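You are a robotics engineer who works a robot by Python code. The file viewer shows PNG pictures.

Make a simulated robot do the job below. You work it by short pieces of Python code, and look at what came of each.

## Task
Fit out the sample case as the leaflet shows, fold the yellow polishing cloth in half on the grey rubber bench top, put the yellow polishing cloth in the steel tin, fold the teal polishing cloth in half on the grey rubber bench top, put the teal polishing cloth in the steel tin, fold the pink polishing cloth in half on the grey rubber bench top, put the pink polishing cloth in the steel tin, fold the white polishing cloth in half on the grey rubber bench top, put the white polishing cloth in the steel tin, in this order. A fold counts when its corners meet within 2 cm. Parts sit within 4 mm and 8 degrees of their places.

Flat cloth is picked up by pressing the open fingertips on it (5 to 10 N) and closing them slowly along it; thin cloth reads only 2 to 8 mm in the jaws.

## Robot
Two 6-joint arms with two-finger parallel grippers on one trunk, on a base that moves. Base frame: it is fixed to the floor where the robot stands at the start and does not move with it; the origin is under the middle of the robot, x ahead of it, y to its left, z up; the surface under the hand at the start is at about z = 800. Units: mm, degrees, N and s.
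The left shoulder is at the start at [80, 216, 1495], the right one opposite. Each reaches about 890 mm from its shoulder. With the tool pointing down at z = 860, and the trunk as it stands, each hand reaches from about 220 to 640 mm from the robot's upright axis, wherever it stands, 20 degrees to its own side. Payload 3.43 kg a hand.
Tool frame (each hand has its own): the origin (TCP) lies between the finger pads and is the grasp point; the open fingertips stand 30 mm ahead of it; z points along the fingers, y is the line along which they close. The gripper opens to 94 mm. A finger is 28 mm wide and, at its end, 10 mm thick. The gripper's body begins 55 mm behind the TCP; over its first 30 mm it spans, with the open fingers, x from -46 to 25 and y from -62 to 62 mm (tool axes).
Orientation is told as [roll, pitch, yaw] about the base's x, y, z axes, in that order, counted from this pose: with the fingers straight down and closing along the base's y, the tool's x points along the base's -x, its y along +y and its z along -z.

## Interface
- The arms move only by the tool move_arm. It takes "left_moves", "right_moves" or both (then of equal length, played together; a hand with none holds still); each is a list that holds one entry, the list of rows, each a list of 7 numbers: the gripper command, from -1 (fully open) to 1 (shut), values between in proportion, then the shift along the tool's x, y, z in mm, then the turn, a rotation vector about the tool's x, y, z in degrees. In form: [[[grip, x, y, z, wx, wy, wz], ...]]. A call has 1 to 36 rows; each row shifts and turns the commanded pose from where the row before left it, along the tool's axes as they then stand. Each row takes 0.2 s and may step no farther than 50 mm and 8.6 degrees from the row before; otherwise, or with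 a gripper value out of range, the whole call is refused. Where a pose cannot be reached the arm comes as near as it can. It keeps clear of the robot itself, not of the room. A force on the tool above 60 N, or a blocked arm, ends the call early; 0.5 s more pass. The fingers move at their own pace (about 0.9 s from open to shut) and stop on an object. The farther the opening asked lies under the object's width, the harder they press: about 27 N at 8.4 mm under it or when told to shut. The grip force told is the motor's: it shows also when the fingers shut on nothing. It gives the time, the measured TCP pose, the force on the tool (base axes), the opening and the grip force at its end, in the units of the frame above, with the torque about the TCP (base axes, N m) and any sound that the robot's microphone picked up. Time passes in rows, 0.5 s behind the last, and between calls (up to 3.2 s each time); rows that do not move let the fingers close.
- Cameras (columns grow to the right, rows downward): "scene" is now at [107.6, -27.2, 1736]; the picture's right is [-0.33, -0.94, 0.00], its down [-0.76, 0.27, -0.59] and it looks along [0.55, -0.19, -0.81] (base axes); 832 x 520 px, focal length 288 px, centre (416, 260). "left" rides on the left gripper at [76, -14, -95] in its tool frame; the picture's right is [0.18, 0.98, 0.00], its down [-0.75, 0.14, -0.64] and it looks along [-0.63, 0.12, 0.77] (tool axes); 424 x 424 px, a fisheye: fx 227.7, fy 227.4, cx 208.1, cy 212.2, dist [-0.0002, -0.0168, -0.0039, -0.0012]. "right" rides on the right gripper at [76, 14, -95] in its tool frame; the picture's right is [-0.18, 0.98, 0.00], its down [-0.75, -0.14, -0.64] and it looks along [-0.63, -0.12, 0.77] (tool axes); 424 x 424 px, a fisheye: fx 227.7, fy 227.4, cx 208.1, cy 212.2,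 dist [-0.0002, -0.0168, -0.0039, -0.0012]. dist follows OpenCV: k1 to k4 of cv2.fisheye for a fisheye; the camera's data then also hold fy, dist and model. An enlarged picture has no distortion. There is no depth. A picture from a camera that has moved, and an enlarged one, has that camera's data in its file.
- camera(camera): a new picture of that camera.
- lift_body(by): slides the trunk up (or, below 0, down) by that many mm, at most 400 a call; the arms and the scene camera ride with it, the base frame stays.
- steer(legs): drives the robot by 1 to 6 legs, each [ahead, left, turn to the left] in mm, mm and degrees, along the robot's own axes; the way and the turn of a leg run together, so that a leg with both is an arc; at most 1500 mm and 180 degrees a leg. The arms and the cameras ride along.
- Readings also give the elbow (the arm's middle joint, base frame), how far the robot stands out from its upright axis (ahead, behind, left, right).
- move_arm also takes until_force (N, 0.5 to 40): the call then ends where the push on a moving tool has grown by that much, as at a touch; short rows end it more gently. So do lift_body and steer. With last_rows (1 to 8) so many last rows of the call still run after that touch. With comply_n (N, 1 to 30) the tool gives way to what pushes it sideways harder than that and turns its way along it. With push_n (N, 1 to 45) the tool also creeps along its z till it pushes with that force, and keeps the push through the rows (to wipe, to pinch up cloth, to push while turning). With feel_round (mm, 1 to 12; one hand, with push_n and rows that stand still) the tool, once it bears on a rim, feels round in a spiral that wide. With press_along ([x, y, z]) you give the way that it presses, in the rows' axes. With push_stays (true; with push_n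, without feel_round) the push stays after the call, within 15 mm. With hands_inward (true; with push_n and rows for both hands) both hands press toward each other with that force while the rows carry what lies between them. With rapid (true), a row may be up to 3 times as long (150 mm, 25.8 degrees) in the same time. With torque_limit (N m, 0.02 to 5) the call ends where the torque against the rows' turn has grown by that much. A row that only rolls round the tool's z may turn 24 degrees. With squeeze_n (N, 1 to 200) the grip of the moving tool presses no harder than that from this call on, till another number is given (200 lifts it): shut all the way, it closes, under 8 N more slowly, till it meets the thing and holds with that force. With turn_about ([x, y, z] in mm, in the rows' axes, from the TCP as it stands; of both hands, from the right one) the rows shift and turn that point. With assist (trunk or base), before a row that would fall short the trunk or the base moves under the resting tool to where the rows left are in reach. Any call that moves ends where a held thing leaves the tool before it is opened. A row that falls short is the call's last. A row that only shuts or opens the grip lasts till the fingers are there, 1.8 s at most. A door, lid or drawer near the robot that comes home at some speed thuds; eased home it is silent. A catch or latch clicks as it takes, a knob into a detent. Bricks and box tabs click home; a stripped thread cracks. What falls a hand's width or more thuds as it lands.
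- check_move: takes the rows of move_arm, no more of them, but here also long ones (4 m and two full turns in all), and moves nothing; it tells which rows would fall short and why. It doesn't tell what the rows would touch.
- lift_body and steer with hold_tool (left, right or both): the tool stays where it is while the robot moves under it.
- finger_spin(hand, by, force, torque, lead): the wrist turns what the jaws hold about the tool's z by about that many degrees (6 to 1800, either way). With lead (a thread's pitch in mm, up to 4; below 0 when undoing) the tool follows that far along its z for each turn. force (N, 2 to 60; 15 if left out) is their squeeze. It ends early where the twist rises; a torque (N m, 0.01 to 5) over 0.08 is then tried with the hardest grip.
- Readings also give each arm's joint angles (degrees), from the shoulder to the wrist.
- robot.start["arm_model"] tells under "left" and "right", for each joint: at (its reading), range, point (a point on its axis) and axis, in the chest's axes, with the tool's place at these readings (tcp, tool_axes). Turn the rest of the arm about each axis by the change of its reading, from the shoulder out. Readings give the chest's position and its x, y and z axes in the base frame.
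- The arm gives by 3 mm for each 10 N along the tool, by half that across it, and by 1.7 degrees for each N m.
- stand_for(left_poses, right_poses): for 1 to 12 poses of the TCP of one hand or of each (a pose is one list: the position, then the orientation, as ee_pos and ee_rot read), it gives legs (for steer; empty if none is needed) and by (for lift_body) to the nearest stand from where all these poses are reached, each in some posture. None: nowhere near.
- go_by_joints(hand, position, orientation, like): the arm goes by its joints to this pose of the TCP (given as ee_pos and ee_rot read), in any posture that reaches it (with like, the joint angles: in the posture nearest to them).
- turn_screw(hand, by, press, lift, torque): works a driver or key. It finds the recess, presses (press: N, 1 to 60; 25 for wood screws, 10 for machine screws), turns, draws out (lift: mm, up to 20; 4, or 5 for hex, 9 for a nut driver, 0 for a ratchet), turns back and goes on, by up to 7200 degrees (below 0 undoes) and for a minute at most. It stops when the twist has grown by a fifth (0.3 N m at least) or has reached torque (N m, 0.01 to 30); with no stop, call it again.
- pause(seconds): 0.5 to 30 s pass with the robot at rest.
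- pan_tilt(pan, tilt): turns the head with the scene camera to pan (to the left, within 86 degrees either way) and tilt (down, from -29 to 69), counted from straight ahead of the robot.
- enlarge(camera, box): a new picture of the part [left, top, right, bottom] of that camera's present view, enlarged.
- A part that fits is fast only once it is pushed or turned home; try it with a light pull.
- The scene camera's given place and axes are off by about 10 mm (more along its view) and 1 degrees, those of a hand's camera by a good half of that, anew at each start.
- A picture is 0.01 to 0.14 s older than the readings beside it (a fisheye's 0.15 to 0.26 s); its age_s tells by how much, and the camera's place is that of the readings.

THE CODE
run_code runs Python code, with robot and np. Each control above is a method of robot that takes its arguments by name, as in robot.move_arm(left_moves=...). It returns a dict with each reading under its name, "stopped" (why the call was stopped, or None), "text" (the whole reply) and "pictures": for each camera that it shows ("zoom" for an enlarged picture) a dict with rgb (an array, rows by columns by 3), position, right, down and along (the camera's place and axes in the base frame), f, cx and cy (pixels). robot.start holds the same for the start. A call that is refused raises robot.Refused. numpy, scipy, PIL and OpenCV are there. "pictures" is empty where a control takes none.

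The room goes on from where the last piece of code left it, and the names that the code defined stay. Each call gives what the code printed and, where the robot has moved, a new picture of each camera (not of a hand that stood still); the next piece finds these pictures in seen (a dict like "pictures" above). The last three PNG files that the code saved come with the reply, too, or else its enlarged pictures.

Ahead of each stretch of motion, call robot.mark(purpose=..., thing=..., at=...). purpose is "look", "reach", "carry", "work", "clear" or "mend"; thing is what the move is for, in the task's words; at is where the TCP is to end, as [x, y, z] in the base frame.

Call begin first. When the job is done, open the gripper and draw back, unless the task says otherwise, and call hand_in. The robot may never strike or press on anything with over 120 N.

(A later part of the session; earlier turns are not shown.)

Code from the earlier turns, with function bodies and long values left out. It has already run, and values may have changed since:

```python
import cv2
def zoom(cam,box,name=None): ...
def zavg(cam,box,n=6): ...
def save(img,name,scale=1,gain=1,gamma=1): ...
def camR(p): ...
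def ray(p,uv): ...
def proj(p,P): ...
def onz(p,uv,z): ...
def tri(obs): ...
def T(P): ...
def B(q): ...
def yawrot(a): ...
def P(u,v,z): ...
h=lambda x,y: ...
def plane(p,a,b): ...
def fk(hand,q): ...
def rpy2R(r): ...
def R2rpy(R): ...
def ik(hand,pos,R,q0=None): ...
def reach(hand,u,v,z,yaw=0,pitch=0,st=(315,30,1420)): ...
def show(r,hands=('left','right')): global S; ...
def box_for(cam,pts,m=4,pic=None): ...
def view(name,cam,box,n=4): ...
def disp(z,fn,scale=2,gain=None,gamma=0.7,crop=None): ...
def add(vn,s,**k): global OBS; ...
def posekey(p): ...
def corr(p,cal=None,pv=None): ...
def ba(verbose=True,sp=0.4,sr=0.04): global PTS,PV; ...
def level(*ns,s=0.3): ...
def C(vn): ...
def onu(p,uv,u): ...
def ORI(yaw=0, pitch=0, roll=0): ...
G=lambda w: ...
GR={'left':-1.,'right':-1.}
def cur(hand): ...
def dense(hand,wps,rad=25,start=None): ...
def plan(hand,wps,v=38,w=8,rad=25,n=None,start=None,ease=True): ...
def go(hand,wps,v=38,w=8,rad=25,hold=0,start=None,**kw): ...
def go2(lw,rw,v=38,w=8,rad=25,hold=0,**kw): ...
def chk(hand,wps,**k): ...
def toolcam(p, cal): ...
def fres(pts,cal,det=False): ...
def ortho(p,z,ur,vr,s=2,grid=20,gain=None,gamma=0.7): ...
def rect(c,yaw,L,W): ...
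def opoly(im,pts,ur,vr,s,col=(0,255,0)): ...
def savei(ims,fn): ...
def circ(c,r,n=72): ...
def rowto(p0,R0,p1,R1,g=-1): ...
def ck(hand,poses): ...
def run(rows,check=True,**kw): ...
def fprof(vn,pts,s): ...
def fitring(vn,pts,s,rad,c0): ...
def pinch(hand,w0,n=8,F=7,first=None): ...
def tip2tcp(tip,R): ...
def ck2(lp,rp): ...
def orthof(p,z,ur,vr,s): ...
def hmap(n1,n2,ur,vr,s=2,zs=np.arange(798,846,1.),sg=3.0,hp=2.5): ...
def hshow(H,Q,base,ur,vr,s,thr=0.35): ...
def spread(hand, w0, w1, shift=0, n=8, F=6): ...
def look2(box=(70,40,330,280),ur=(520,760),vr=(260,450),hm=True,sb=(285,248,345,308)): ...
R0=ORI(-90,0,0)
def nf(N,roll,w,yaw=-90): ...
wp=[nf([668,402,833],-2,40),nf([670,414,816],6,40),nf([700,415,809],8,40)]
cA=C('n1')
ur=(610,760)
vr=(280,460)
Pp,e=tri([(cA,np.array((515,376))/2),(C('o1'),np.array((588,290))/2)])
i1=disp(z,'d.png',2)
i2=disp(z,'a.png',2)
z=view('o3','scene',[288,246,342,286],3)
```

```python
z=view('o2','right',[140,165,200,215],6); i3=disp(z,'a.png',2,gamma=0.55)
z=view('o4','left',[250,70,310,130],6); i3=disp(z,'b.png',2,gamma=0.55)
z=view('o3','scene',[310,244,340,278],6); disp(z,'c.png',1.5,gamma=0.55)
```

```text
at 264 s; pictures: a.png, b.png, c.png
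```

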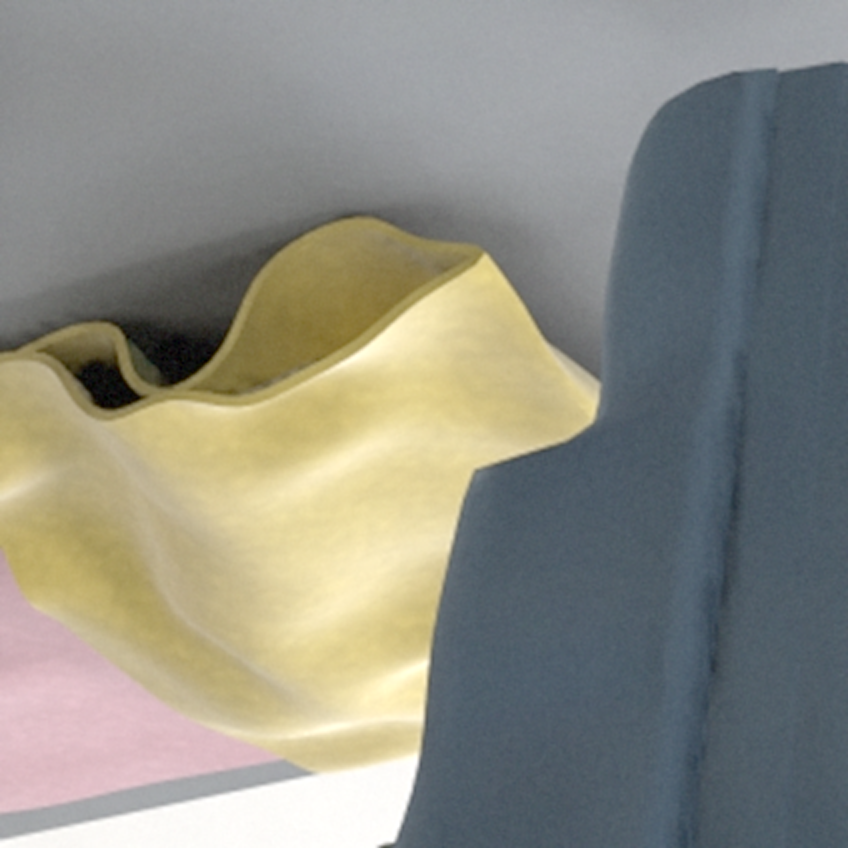

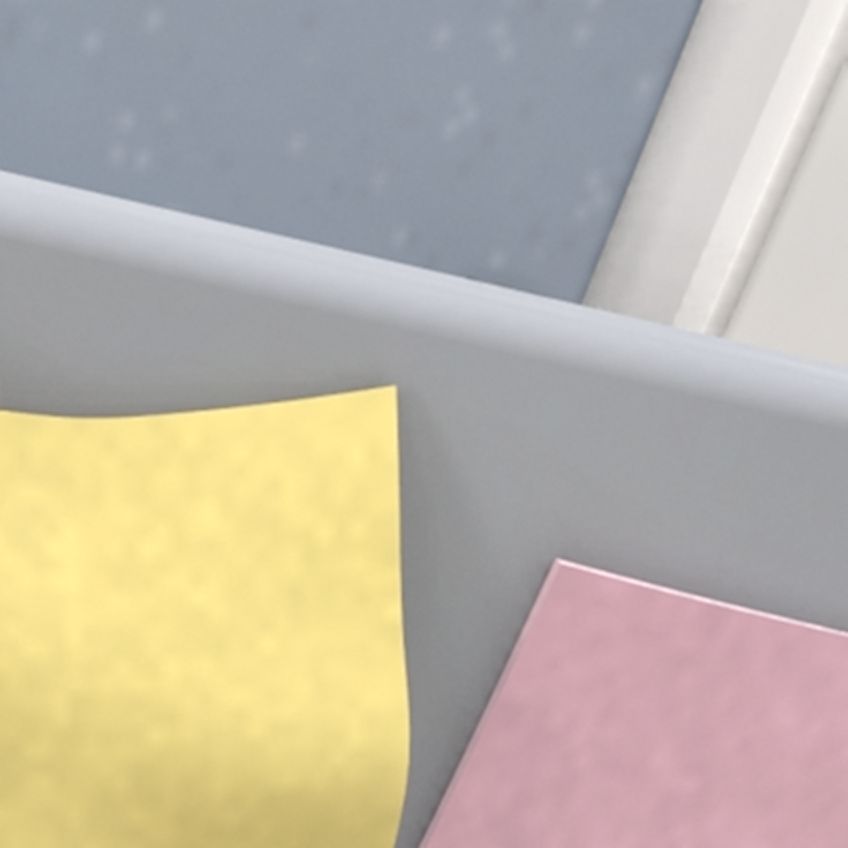

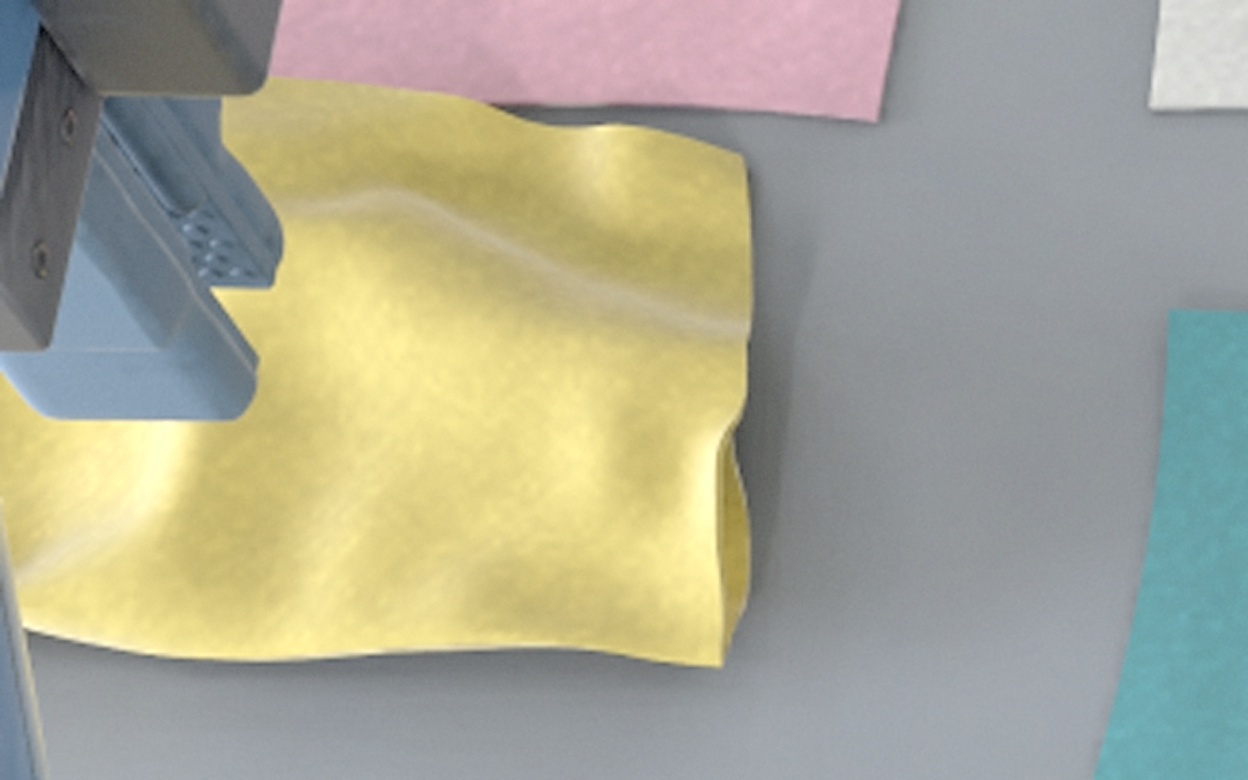

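```python
z=view('o2','right',[125,172,165,212],8); i3=disp(z,'a.png',2,gamma=0.5)
c2=C('o2')
im=i3.copy()
for nm,p in [('C0',[727,314,802]),('B',[735,312,806]),('B2',[735,312,802])]:
    uv=proj(c2,B(np.array(p,float)))*2; cv2.circle(im,tuple(int(x) for x in uv),5,(255,0,0),1); cv2.putText(im,nm,tuple(int(x)+6 for x in uv),0,0.5,(255,0,0),1)
savei([i3,im],'a.png')
```

```text
at 264 s; pictures: a.png
```

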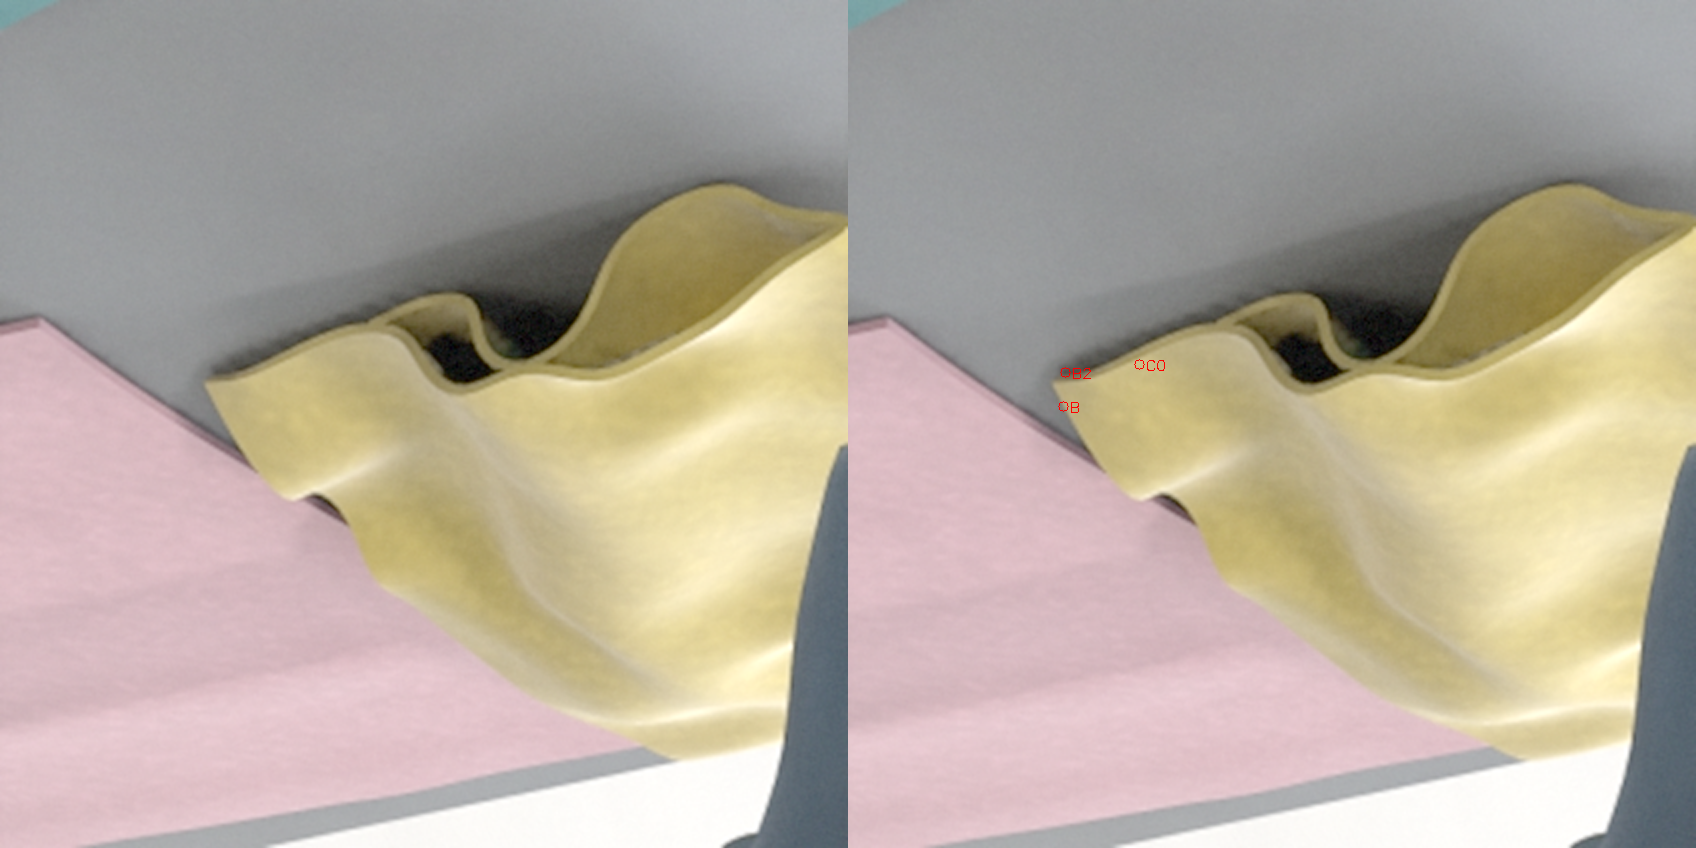

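```python
def pinch2(hand,w0,shift,n=8,F=7):
    rows=[[G(w0),0,0,0,0,0,0]]*3+[[G(w0*(1-(i+1)/n)),0,shift/n,0,0,0,0] for i in range(n)]+[[1,0,0,0,0,0,0]]
    return run({hand:rows},push_n=F)
R4=ORI(-90,0,4)
t=tip2tcp([664,368,808],R4); print(t)
robot.mark(purpose='reach',thing='yellow polishing cloth',at=P(*t))
r=go('left',[(t+[0,0,24],R4,G(32)),(t,R4,G(32))],v=16,rad=10,hold=1)
z=view('n1','left',[110,60,330,280],1); i1=disp(z,'d.png',2)
r=pinch2('left',32,11)
z=view('n1','left',[110,60,330,280],2); i2=disp(z,'d.png',2)
savei([i1,i2],'a.png')
z=view('o2','right',[125,150,205,230],3); i3=disp(z,'b.png',2,gamma=0.55)
z=view('o3','scene',[288,242,342,282],2); disp(z,'c.png',1.6)
```

```text
[661.91 368.   837.93]
t 265.7 stopped None
left T [662.53 367.89 837.7 ] rot [  3.7  -0.1 -89.8] F [ 2.89 -0.33 -0.9 ] tq [0.11, 0.34, 0.0] w 31.8 gf 0.0 q [16.5, 9.2, 0.0, 86.5, 1.2, -92.2, -107.2]
chest [ 178.29   26.79 1399.9 ] base [176.2, -35.9, -19.0]
left joints allow a turn about the tool's z of [60.0, -280.0]
t 268.3 stopped None
left T [671.8  367.85 831.6 ] rot [  3.4  -0.1 -89.8] F [-4.58 -1.45  7.4 ] tq [0.4, 0.1, 0.02] w 2.6 gf 7.9 q [16.1, 11.1, 0.0, 82.7, 1.1, -90.6, -106.8]
chest [ 176.13   26.01 1399.9 ] base [176.1, -35.9, -19.0]
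left joints allow a turn about the tool's z of [60.0, -270.0]
at 268 s; pictures: scene, left, a.png, b.png, c.png
```

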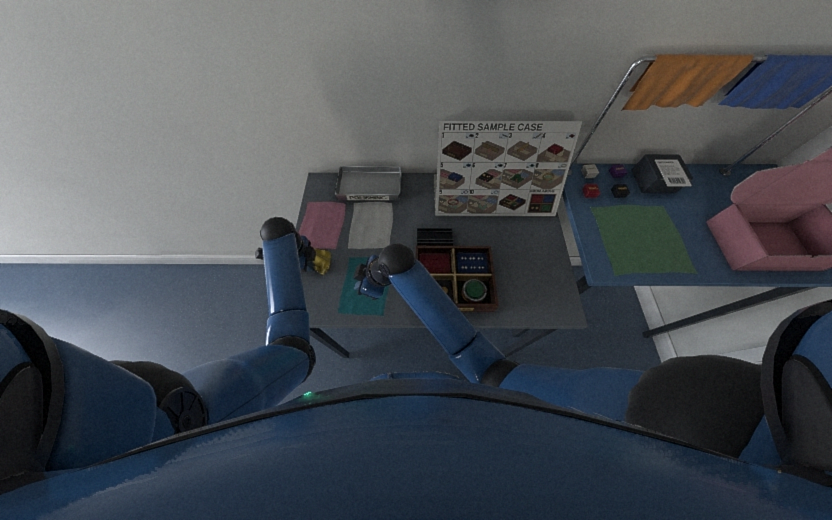

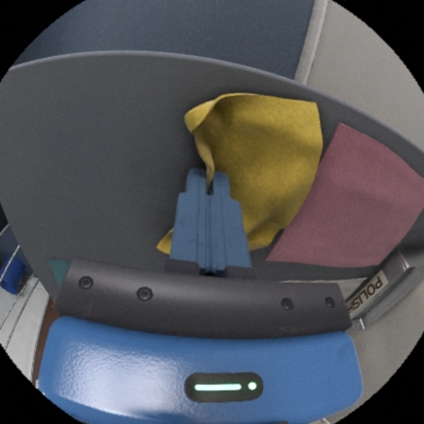

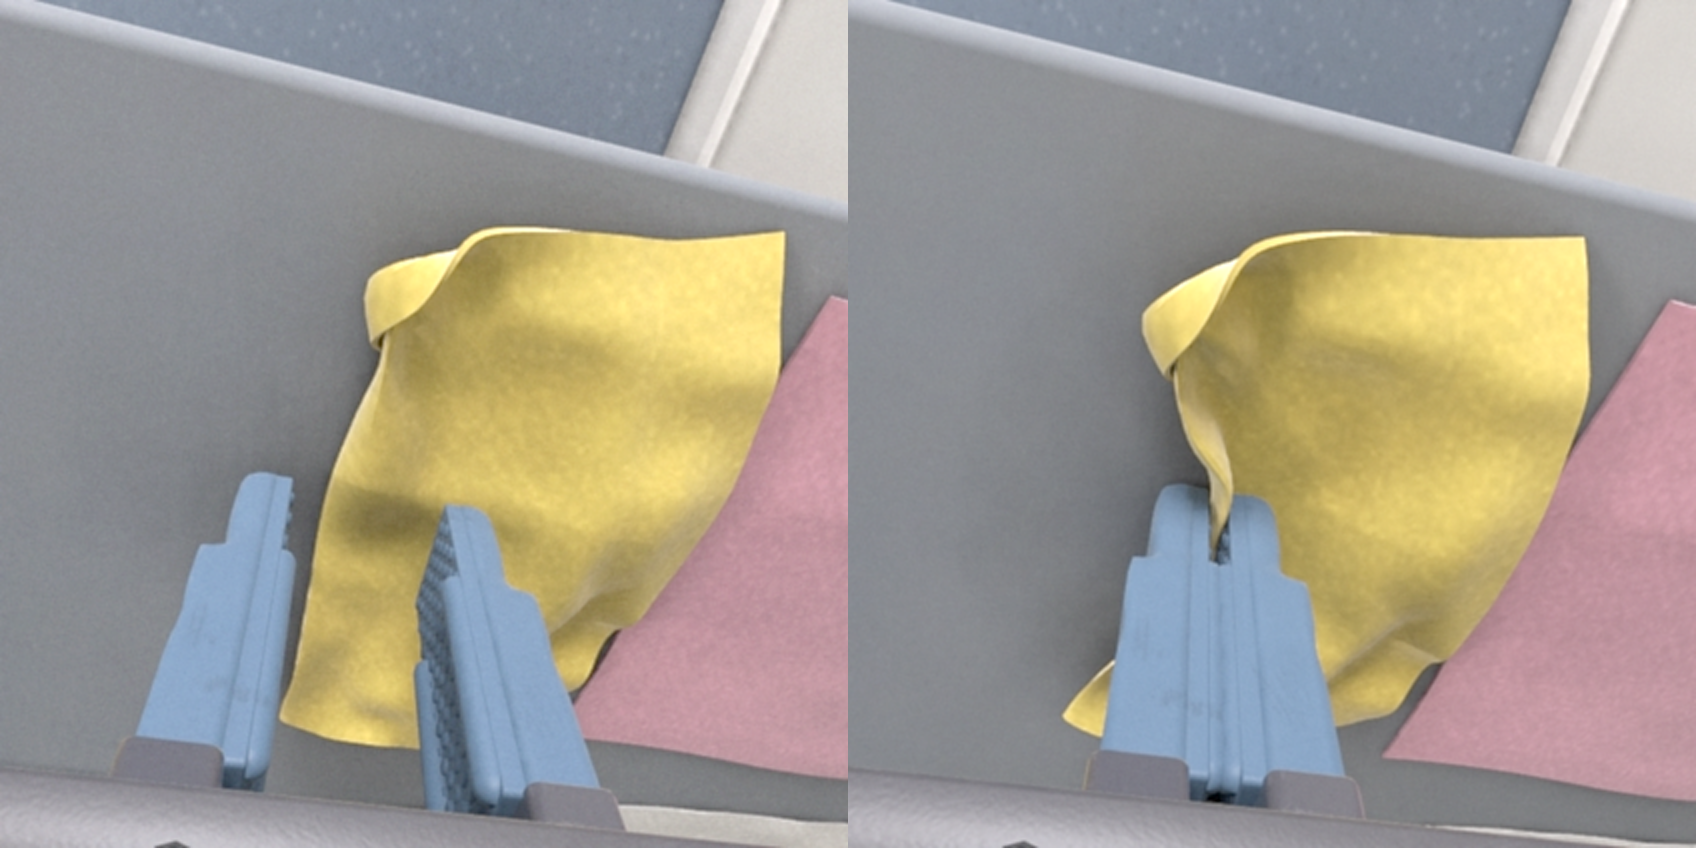

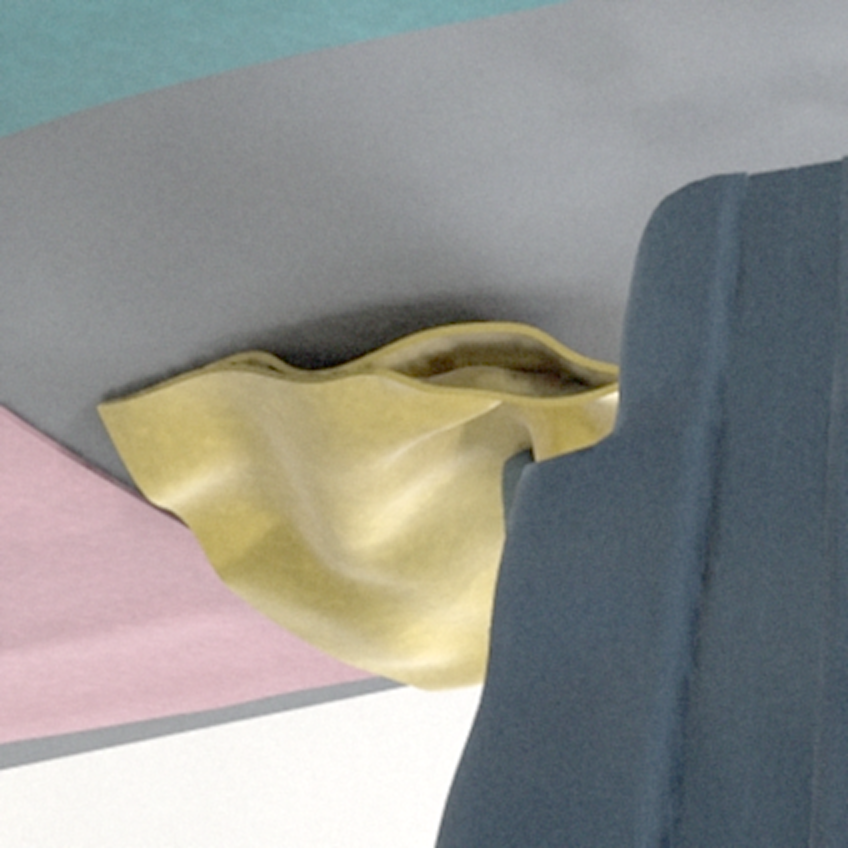

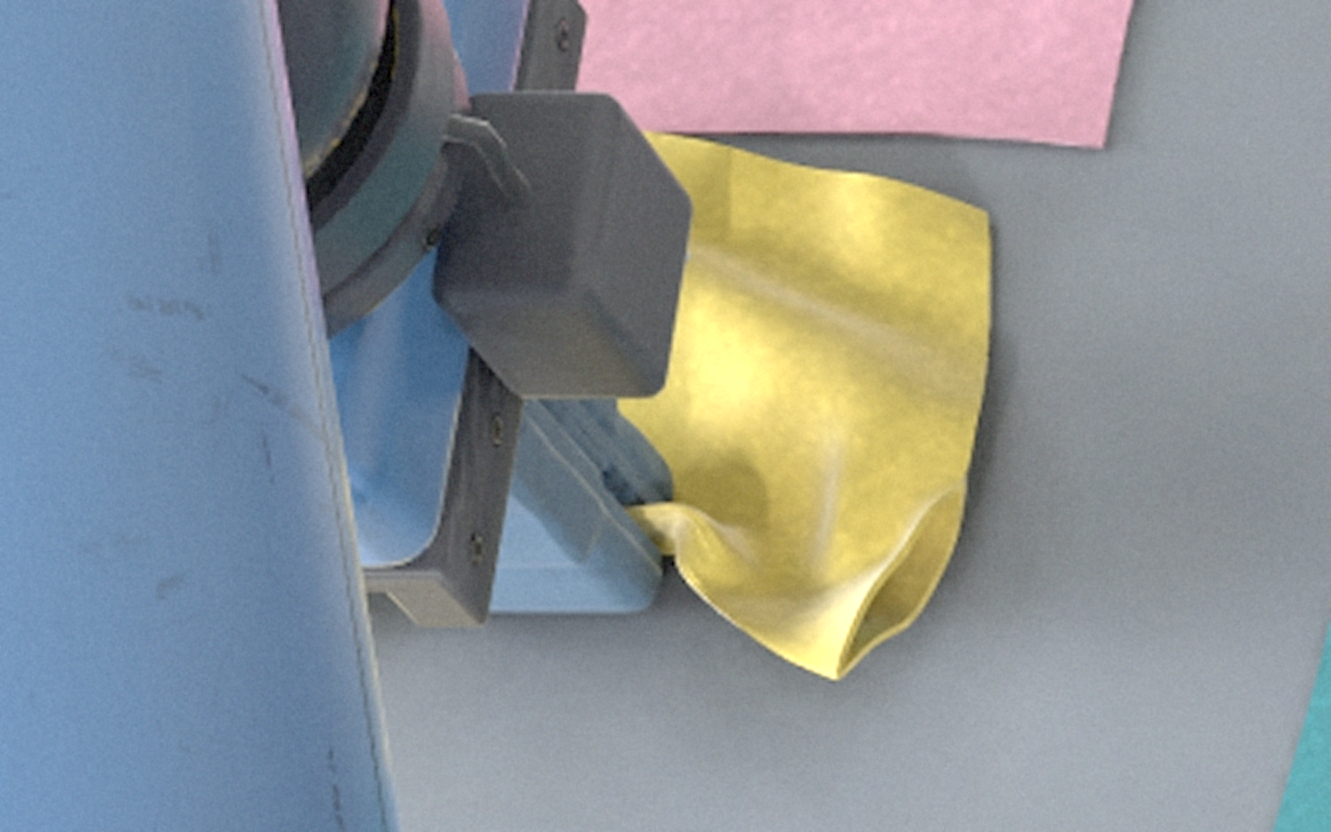

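```python
robot.mark(purpose='carry',thing='yellow polishing cloth',at=P(690,368,925))
r=go('left',[([675,368,860],ORI(-90,0,6),None),([688,368,925],ORI(-90,0,14),None)],v=13,rad=15,hold=1)
z=view('n1','left',[110,60,330,280],2); i2=disp(z,'a.png',2)
z=view('o2','right',[100,150,220,270],3); i3=disp(z,'b.png',2,gamma=0.55)
z=view('o3','scene',[285,225,345,275],2); disp(z,'c.png',1.6)
```

```text
t 270.6 stopped None
left T [690.25 367.76 922.4 ] rot [ 14.3  -0.2 -89.8] F [ 1.79 -0.84 -1.3 ] tq [0.07, 0.06, -0.03] w 2.5 gf 7.4 q [17.0, 9.0, 0.0, 100.9, 4.5, -96.3, -106.7]
chest [ 178.19   26.76 1399.9 ] base [176.1, -35.9, -19.0]
left joints allow a turn about the tool's z of [60.0, -270.0]
at 272 s; pictures: scene, left, a.png, b.png, c.png
```

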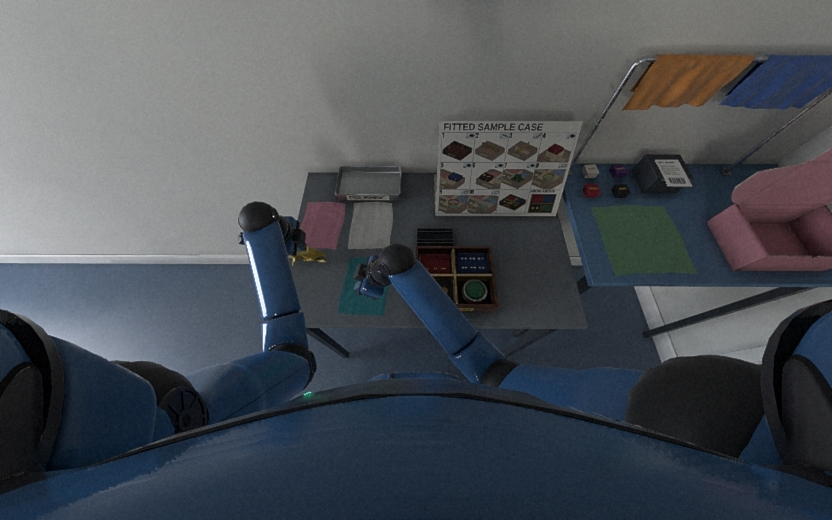

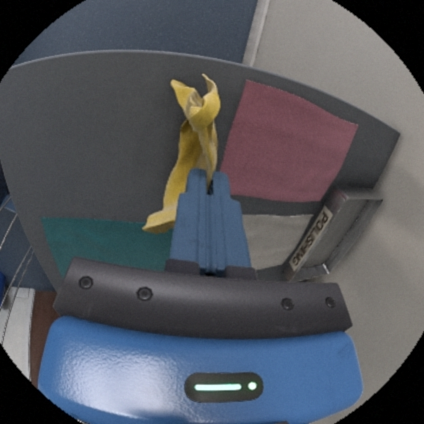

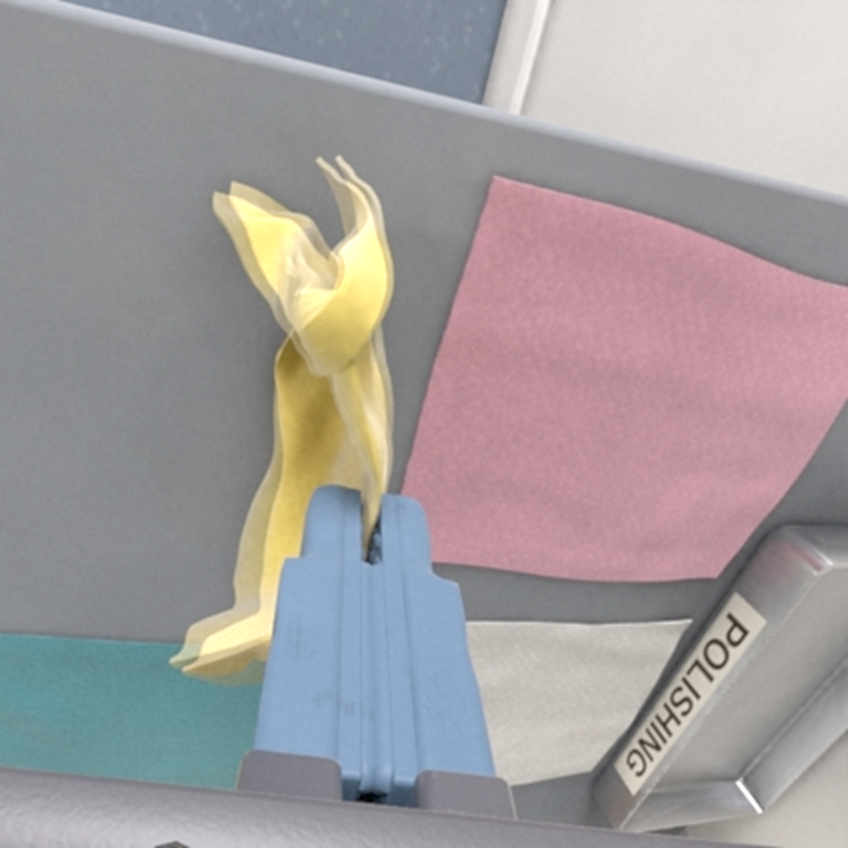

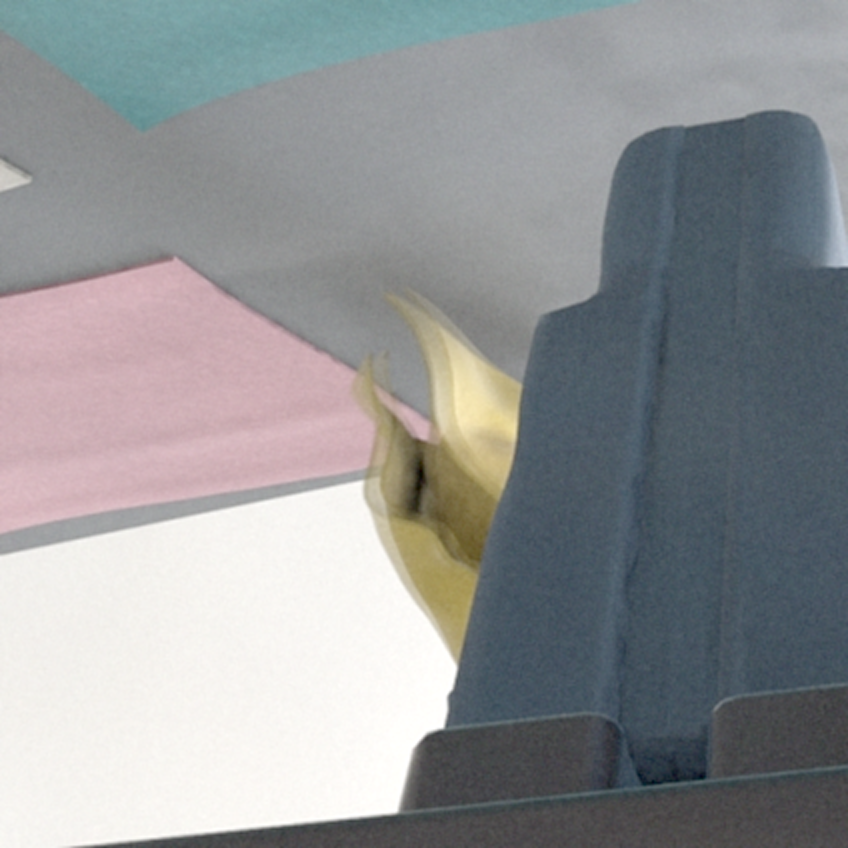

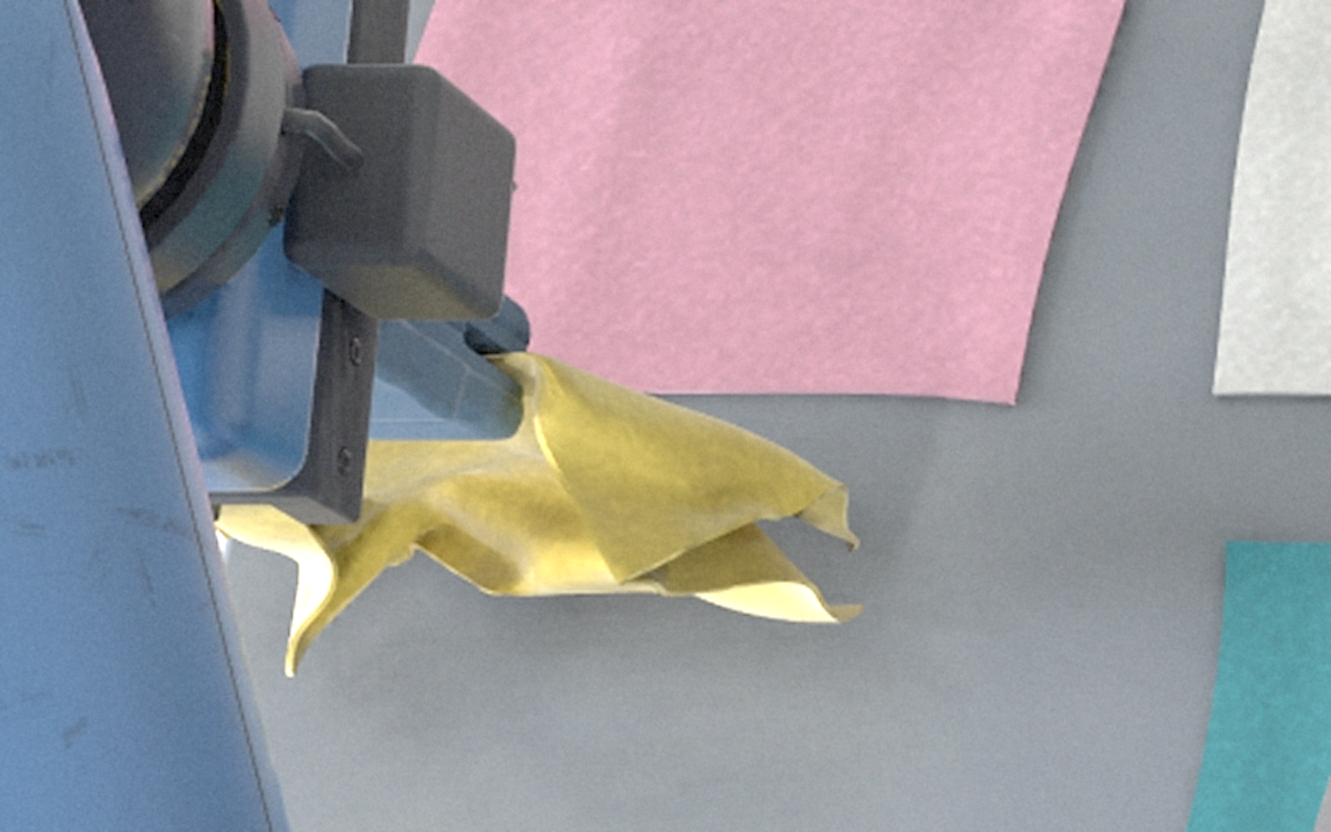

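```python
z=view('n1','left',[110,60,300,250],3); i2=disp(z,'a.png',2)
z=view('o2','right',[130,170,210,250],3); i3=disp(z,'b.png',2,gamma=0.55)
z=view('o3','scene',[290,238,334,272],3); disp(z,'c.png',1.6)
print(GR)
```

```text
{'left': 1.0, 'right': 1.0}
at 272 s; pictures: a.png, b.png, c.png
```

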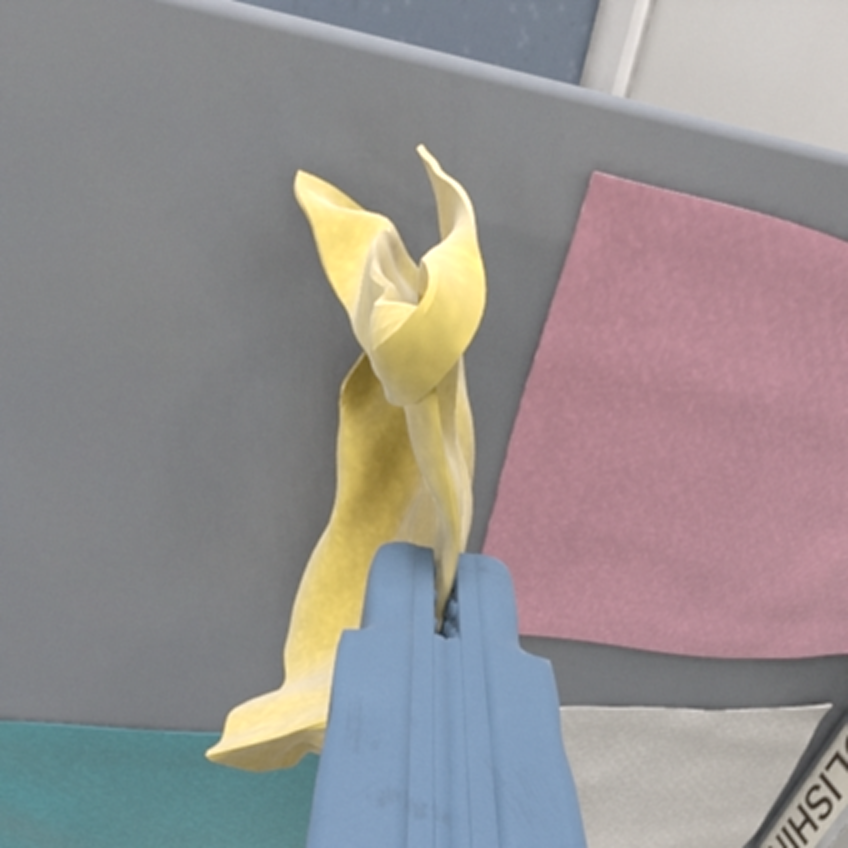

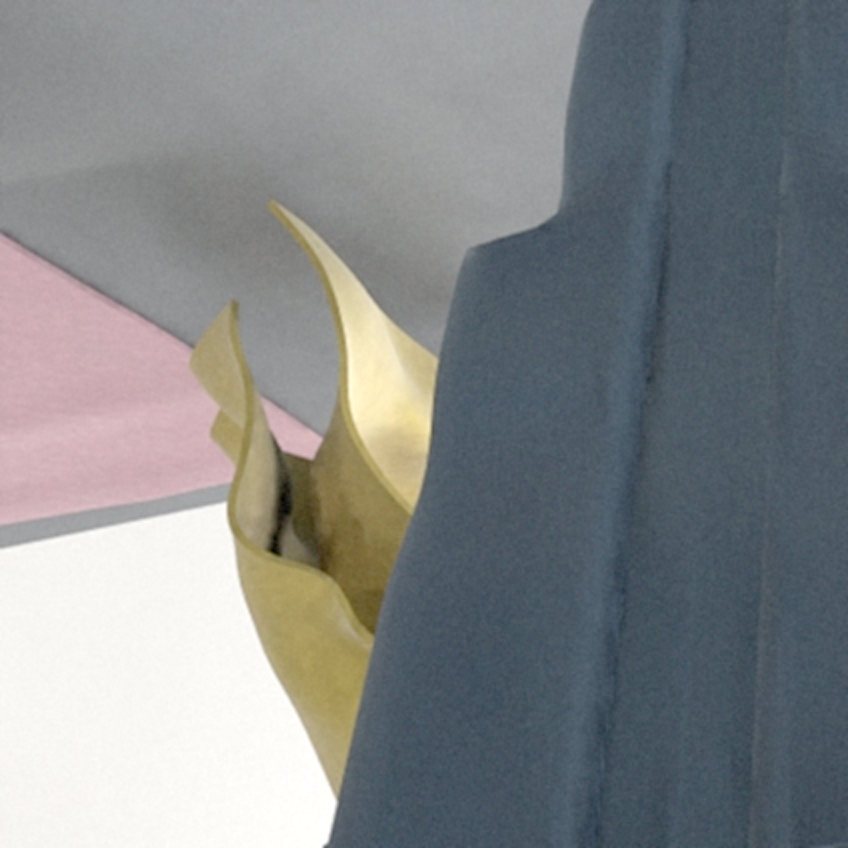

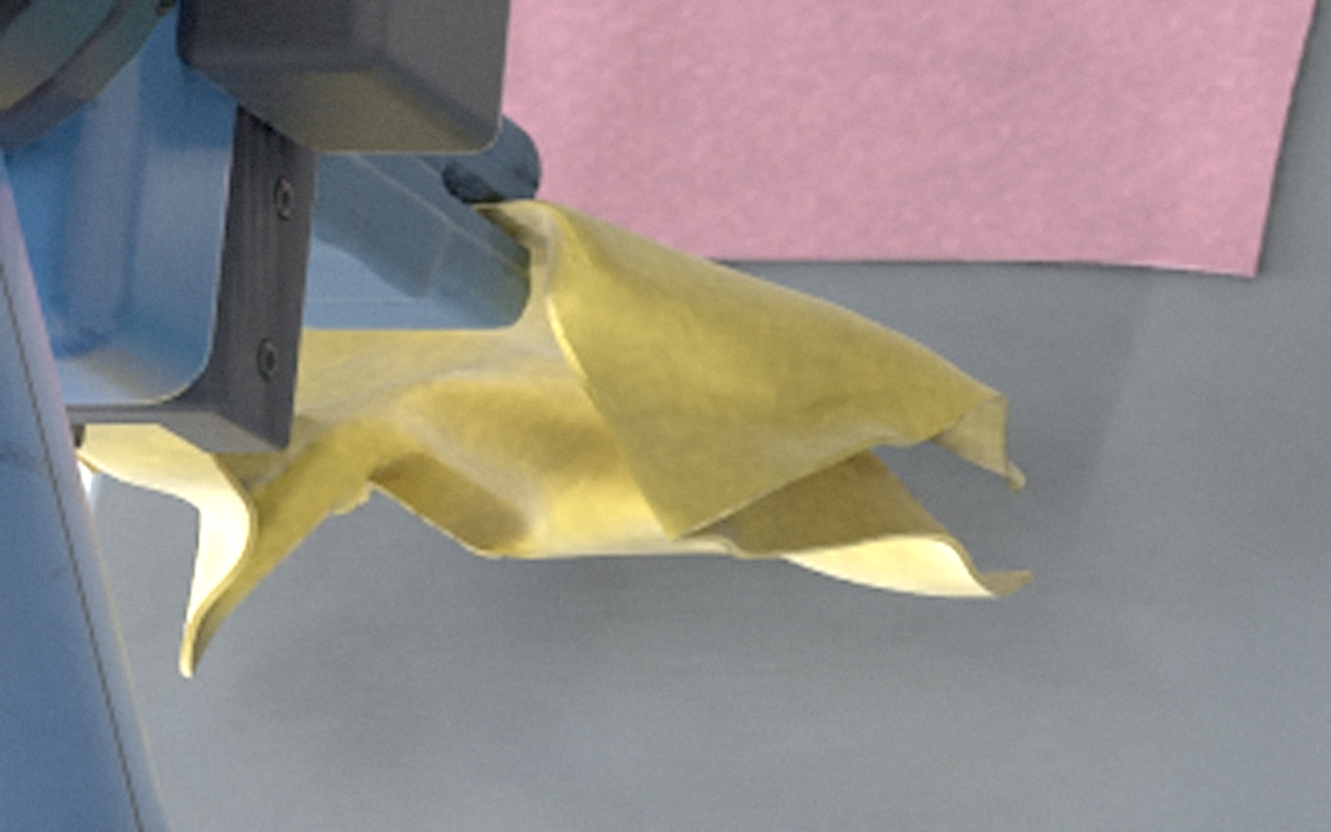

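```python
c1,c2,c3=C('n1'),C('o2'),C('o3')
for nm,obs in [('C(bottom,-V)',[(c2,np.array((272,202))/2),(c3,np.array((1031,577))/1.6)]),('B(top,-V)',[(c2,np.array((233,301))/2),(c3,np.array((1018,488))/1.6)]),('D(bottom,+V)',[(c1,np.array((299,172))/2),(c3,np.array((187,675))/1.6)]),('crease-V',[(c1,np.array((207,755))/2),(c3,np.array((680,538))/1.6)])]:
    Pp,e=tri(obs); print(nm,T(Pp).round(1),np.round(e,1))
for zz in (825,835,845,855): print(zz,T(onz(c1,np.array((421,146))/2,zz)).round(1))
p,R=cur('left'); print('tip',T(p+R@np.array([0,0,30.])))
```

```text
C(bottom,-V) [692.4 314.6 812. ] [0.1 0.1]
B(top,-V) [697.6 312.9 827.1] [0. 0.]
D(bottom,+V) [678.7 422.8 809.2] [0.1 0.1]
crease-V [657.9 329.5 890.8] [0. 0.]
825 [700.4 433.1 825. ]
835 [697.8 434.  835. ]
845 [695.3 434.8 845. ]
855 [692.7 435.7 855. ]
tip [697.66 367.68 893.33]
at 272 s; pictures: none, as the robot has not moved
```

```python
robot.mark(purpose='carry',thing='yellow polishing cloth',at=P(880,290,968))
lw=[([700,360,960],ORI(-90,0,20),None),([760,290,968],ORI(-90,0,24),None)]
rw=[([565,-120,928],ORI(30,-12,0),G(30)),([580,-332,925],ORI(0,0,0),G(70))]
r=go2(lw,rw,v=42,rad=50)
r=robot.steer(legs=[[120,0,0]]); print(r['stopped']); 
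```

```text
t 274.7 stopped None
left T [759.64 289.36 967.8 ] rot [ 24.1   0.2 -90.2] F [ 0.97 -0.92 -3.1 ] tq [0.24, -0.18, 0.08] w 2.5 gf 7.2 q [5.2, 13.4, 0.0, 101.3, 2.4, -90.8, -95.8]
right T [ 578.97 -332.    924.9 ] rot [ 0.2 -0.1 -0.1] F [ 0.38 -1.35  0.1 ] tq [0.11, 0.09, 0.22] w 70.0 gf 0.0 q [25.5, 0.8, 0.0, 112.5, 0.2, -113.3, -24.4]
chest [ 178.17   26.54 1399.9 ] base [176.1, -35.9, -19.0]
left joints allow a turn about the tool's z of [70.0, -260.0]
right joints allow a turn about the tool's z of [190.0, -140.0]
None
at 277 s; pictures: scene, right, left
```

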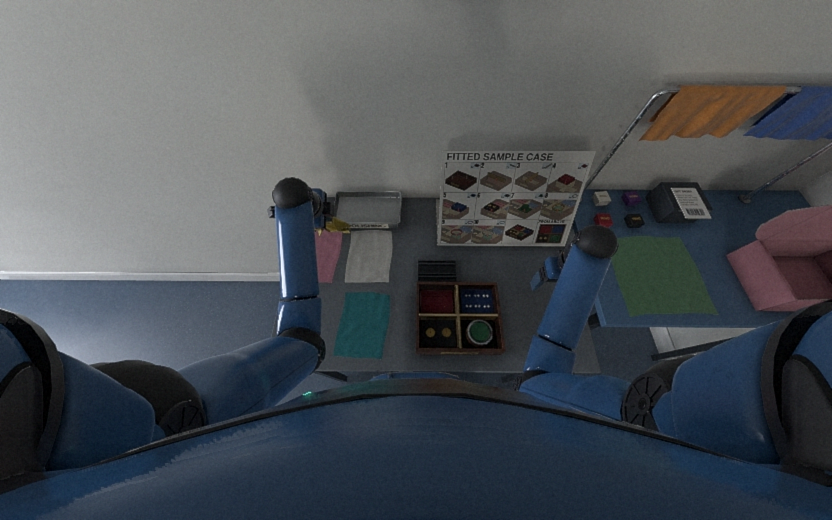

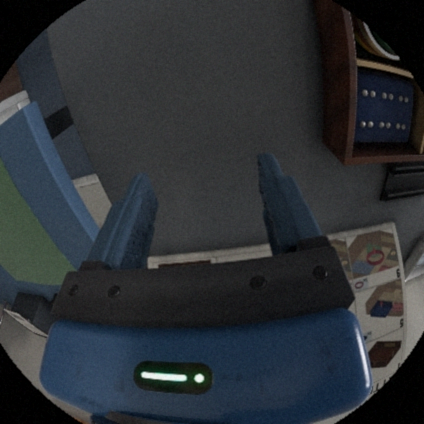

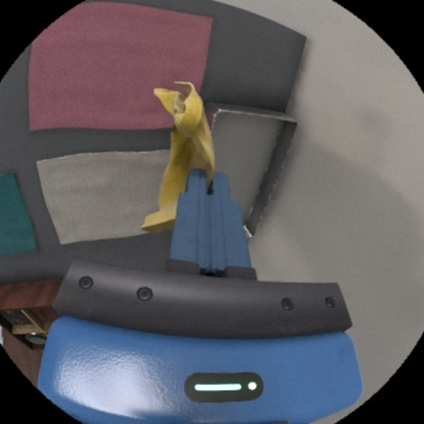

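```python
show(r)
z=view('t3','scene',[322,180,412,236],4); disp(z,'c.png',1.6)
z=view('t1','left',[150,70,330,250],3); disp(z,'a.png',2)
ur=(920,1110);vr=(70,340)
savei([ortho(C('t3'),837,ur,vr,3),ortho(C('t1'),837,ur,vr,3)],'b.png')
def tp(tip,roll,g=None,yaw=-90):
    R=ORI(yaw,0,roll); return (tip2tcp(tip,R),R,g)
for tip,ro in [([1060,243,935],30),([1060,243,935],26),([1065,243,885],30),([1065,243,885],26),([1000,243,815],20),([985,243,812],15),([985,243,812],10)]:
    print(tip,ro,ck('left',[tp(tip,ro)[:2]])[:150])
```

```text
t 276.9 stopped None
left T [880.18 293.54 967.2 ] rot [ 24.    0.2 -90. ] F [ 1.03 -1.96  0.2 ] tq [0.27, -0.12, 0.33] w 2.5 gf 7.5 q [5.3, 13.4, 0.0, 101.4, 2.5, -90.8, -95.8]
right T [ 701.71 -328.62  924.8 ] rot [-0.1 -0.1  0.1] F [ 0.38 -2.2   1.2 ] tq [0.05, 0.06, 0.05] w 70.0 gf 0.0 q [25.4, 0.8, 0.0, 112.6, 0.0, -113.3, -24.3]
chest [ 300.15   28.79 1399.9 ] base [288.7, -71.7, -18.9]
[1060, 243, 935] 30 every row is in reach
[1060, 243, 935] 26 every row is in reach
[1065, 243, 885] 30 every row is in reach
[1065, 243, 885] 26 every row is in reach
[1000, 243, 815] 20 every row is in reach
[985, 243, 812] 15 every row is in reach
[985, 243, 812] 10 every row is in reach
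at 278 s; pictures: scene, c.png, a.png, b.png
```

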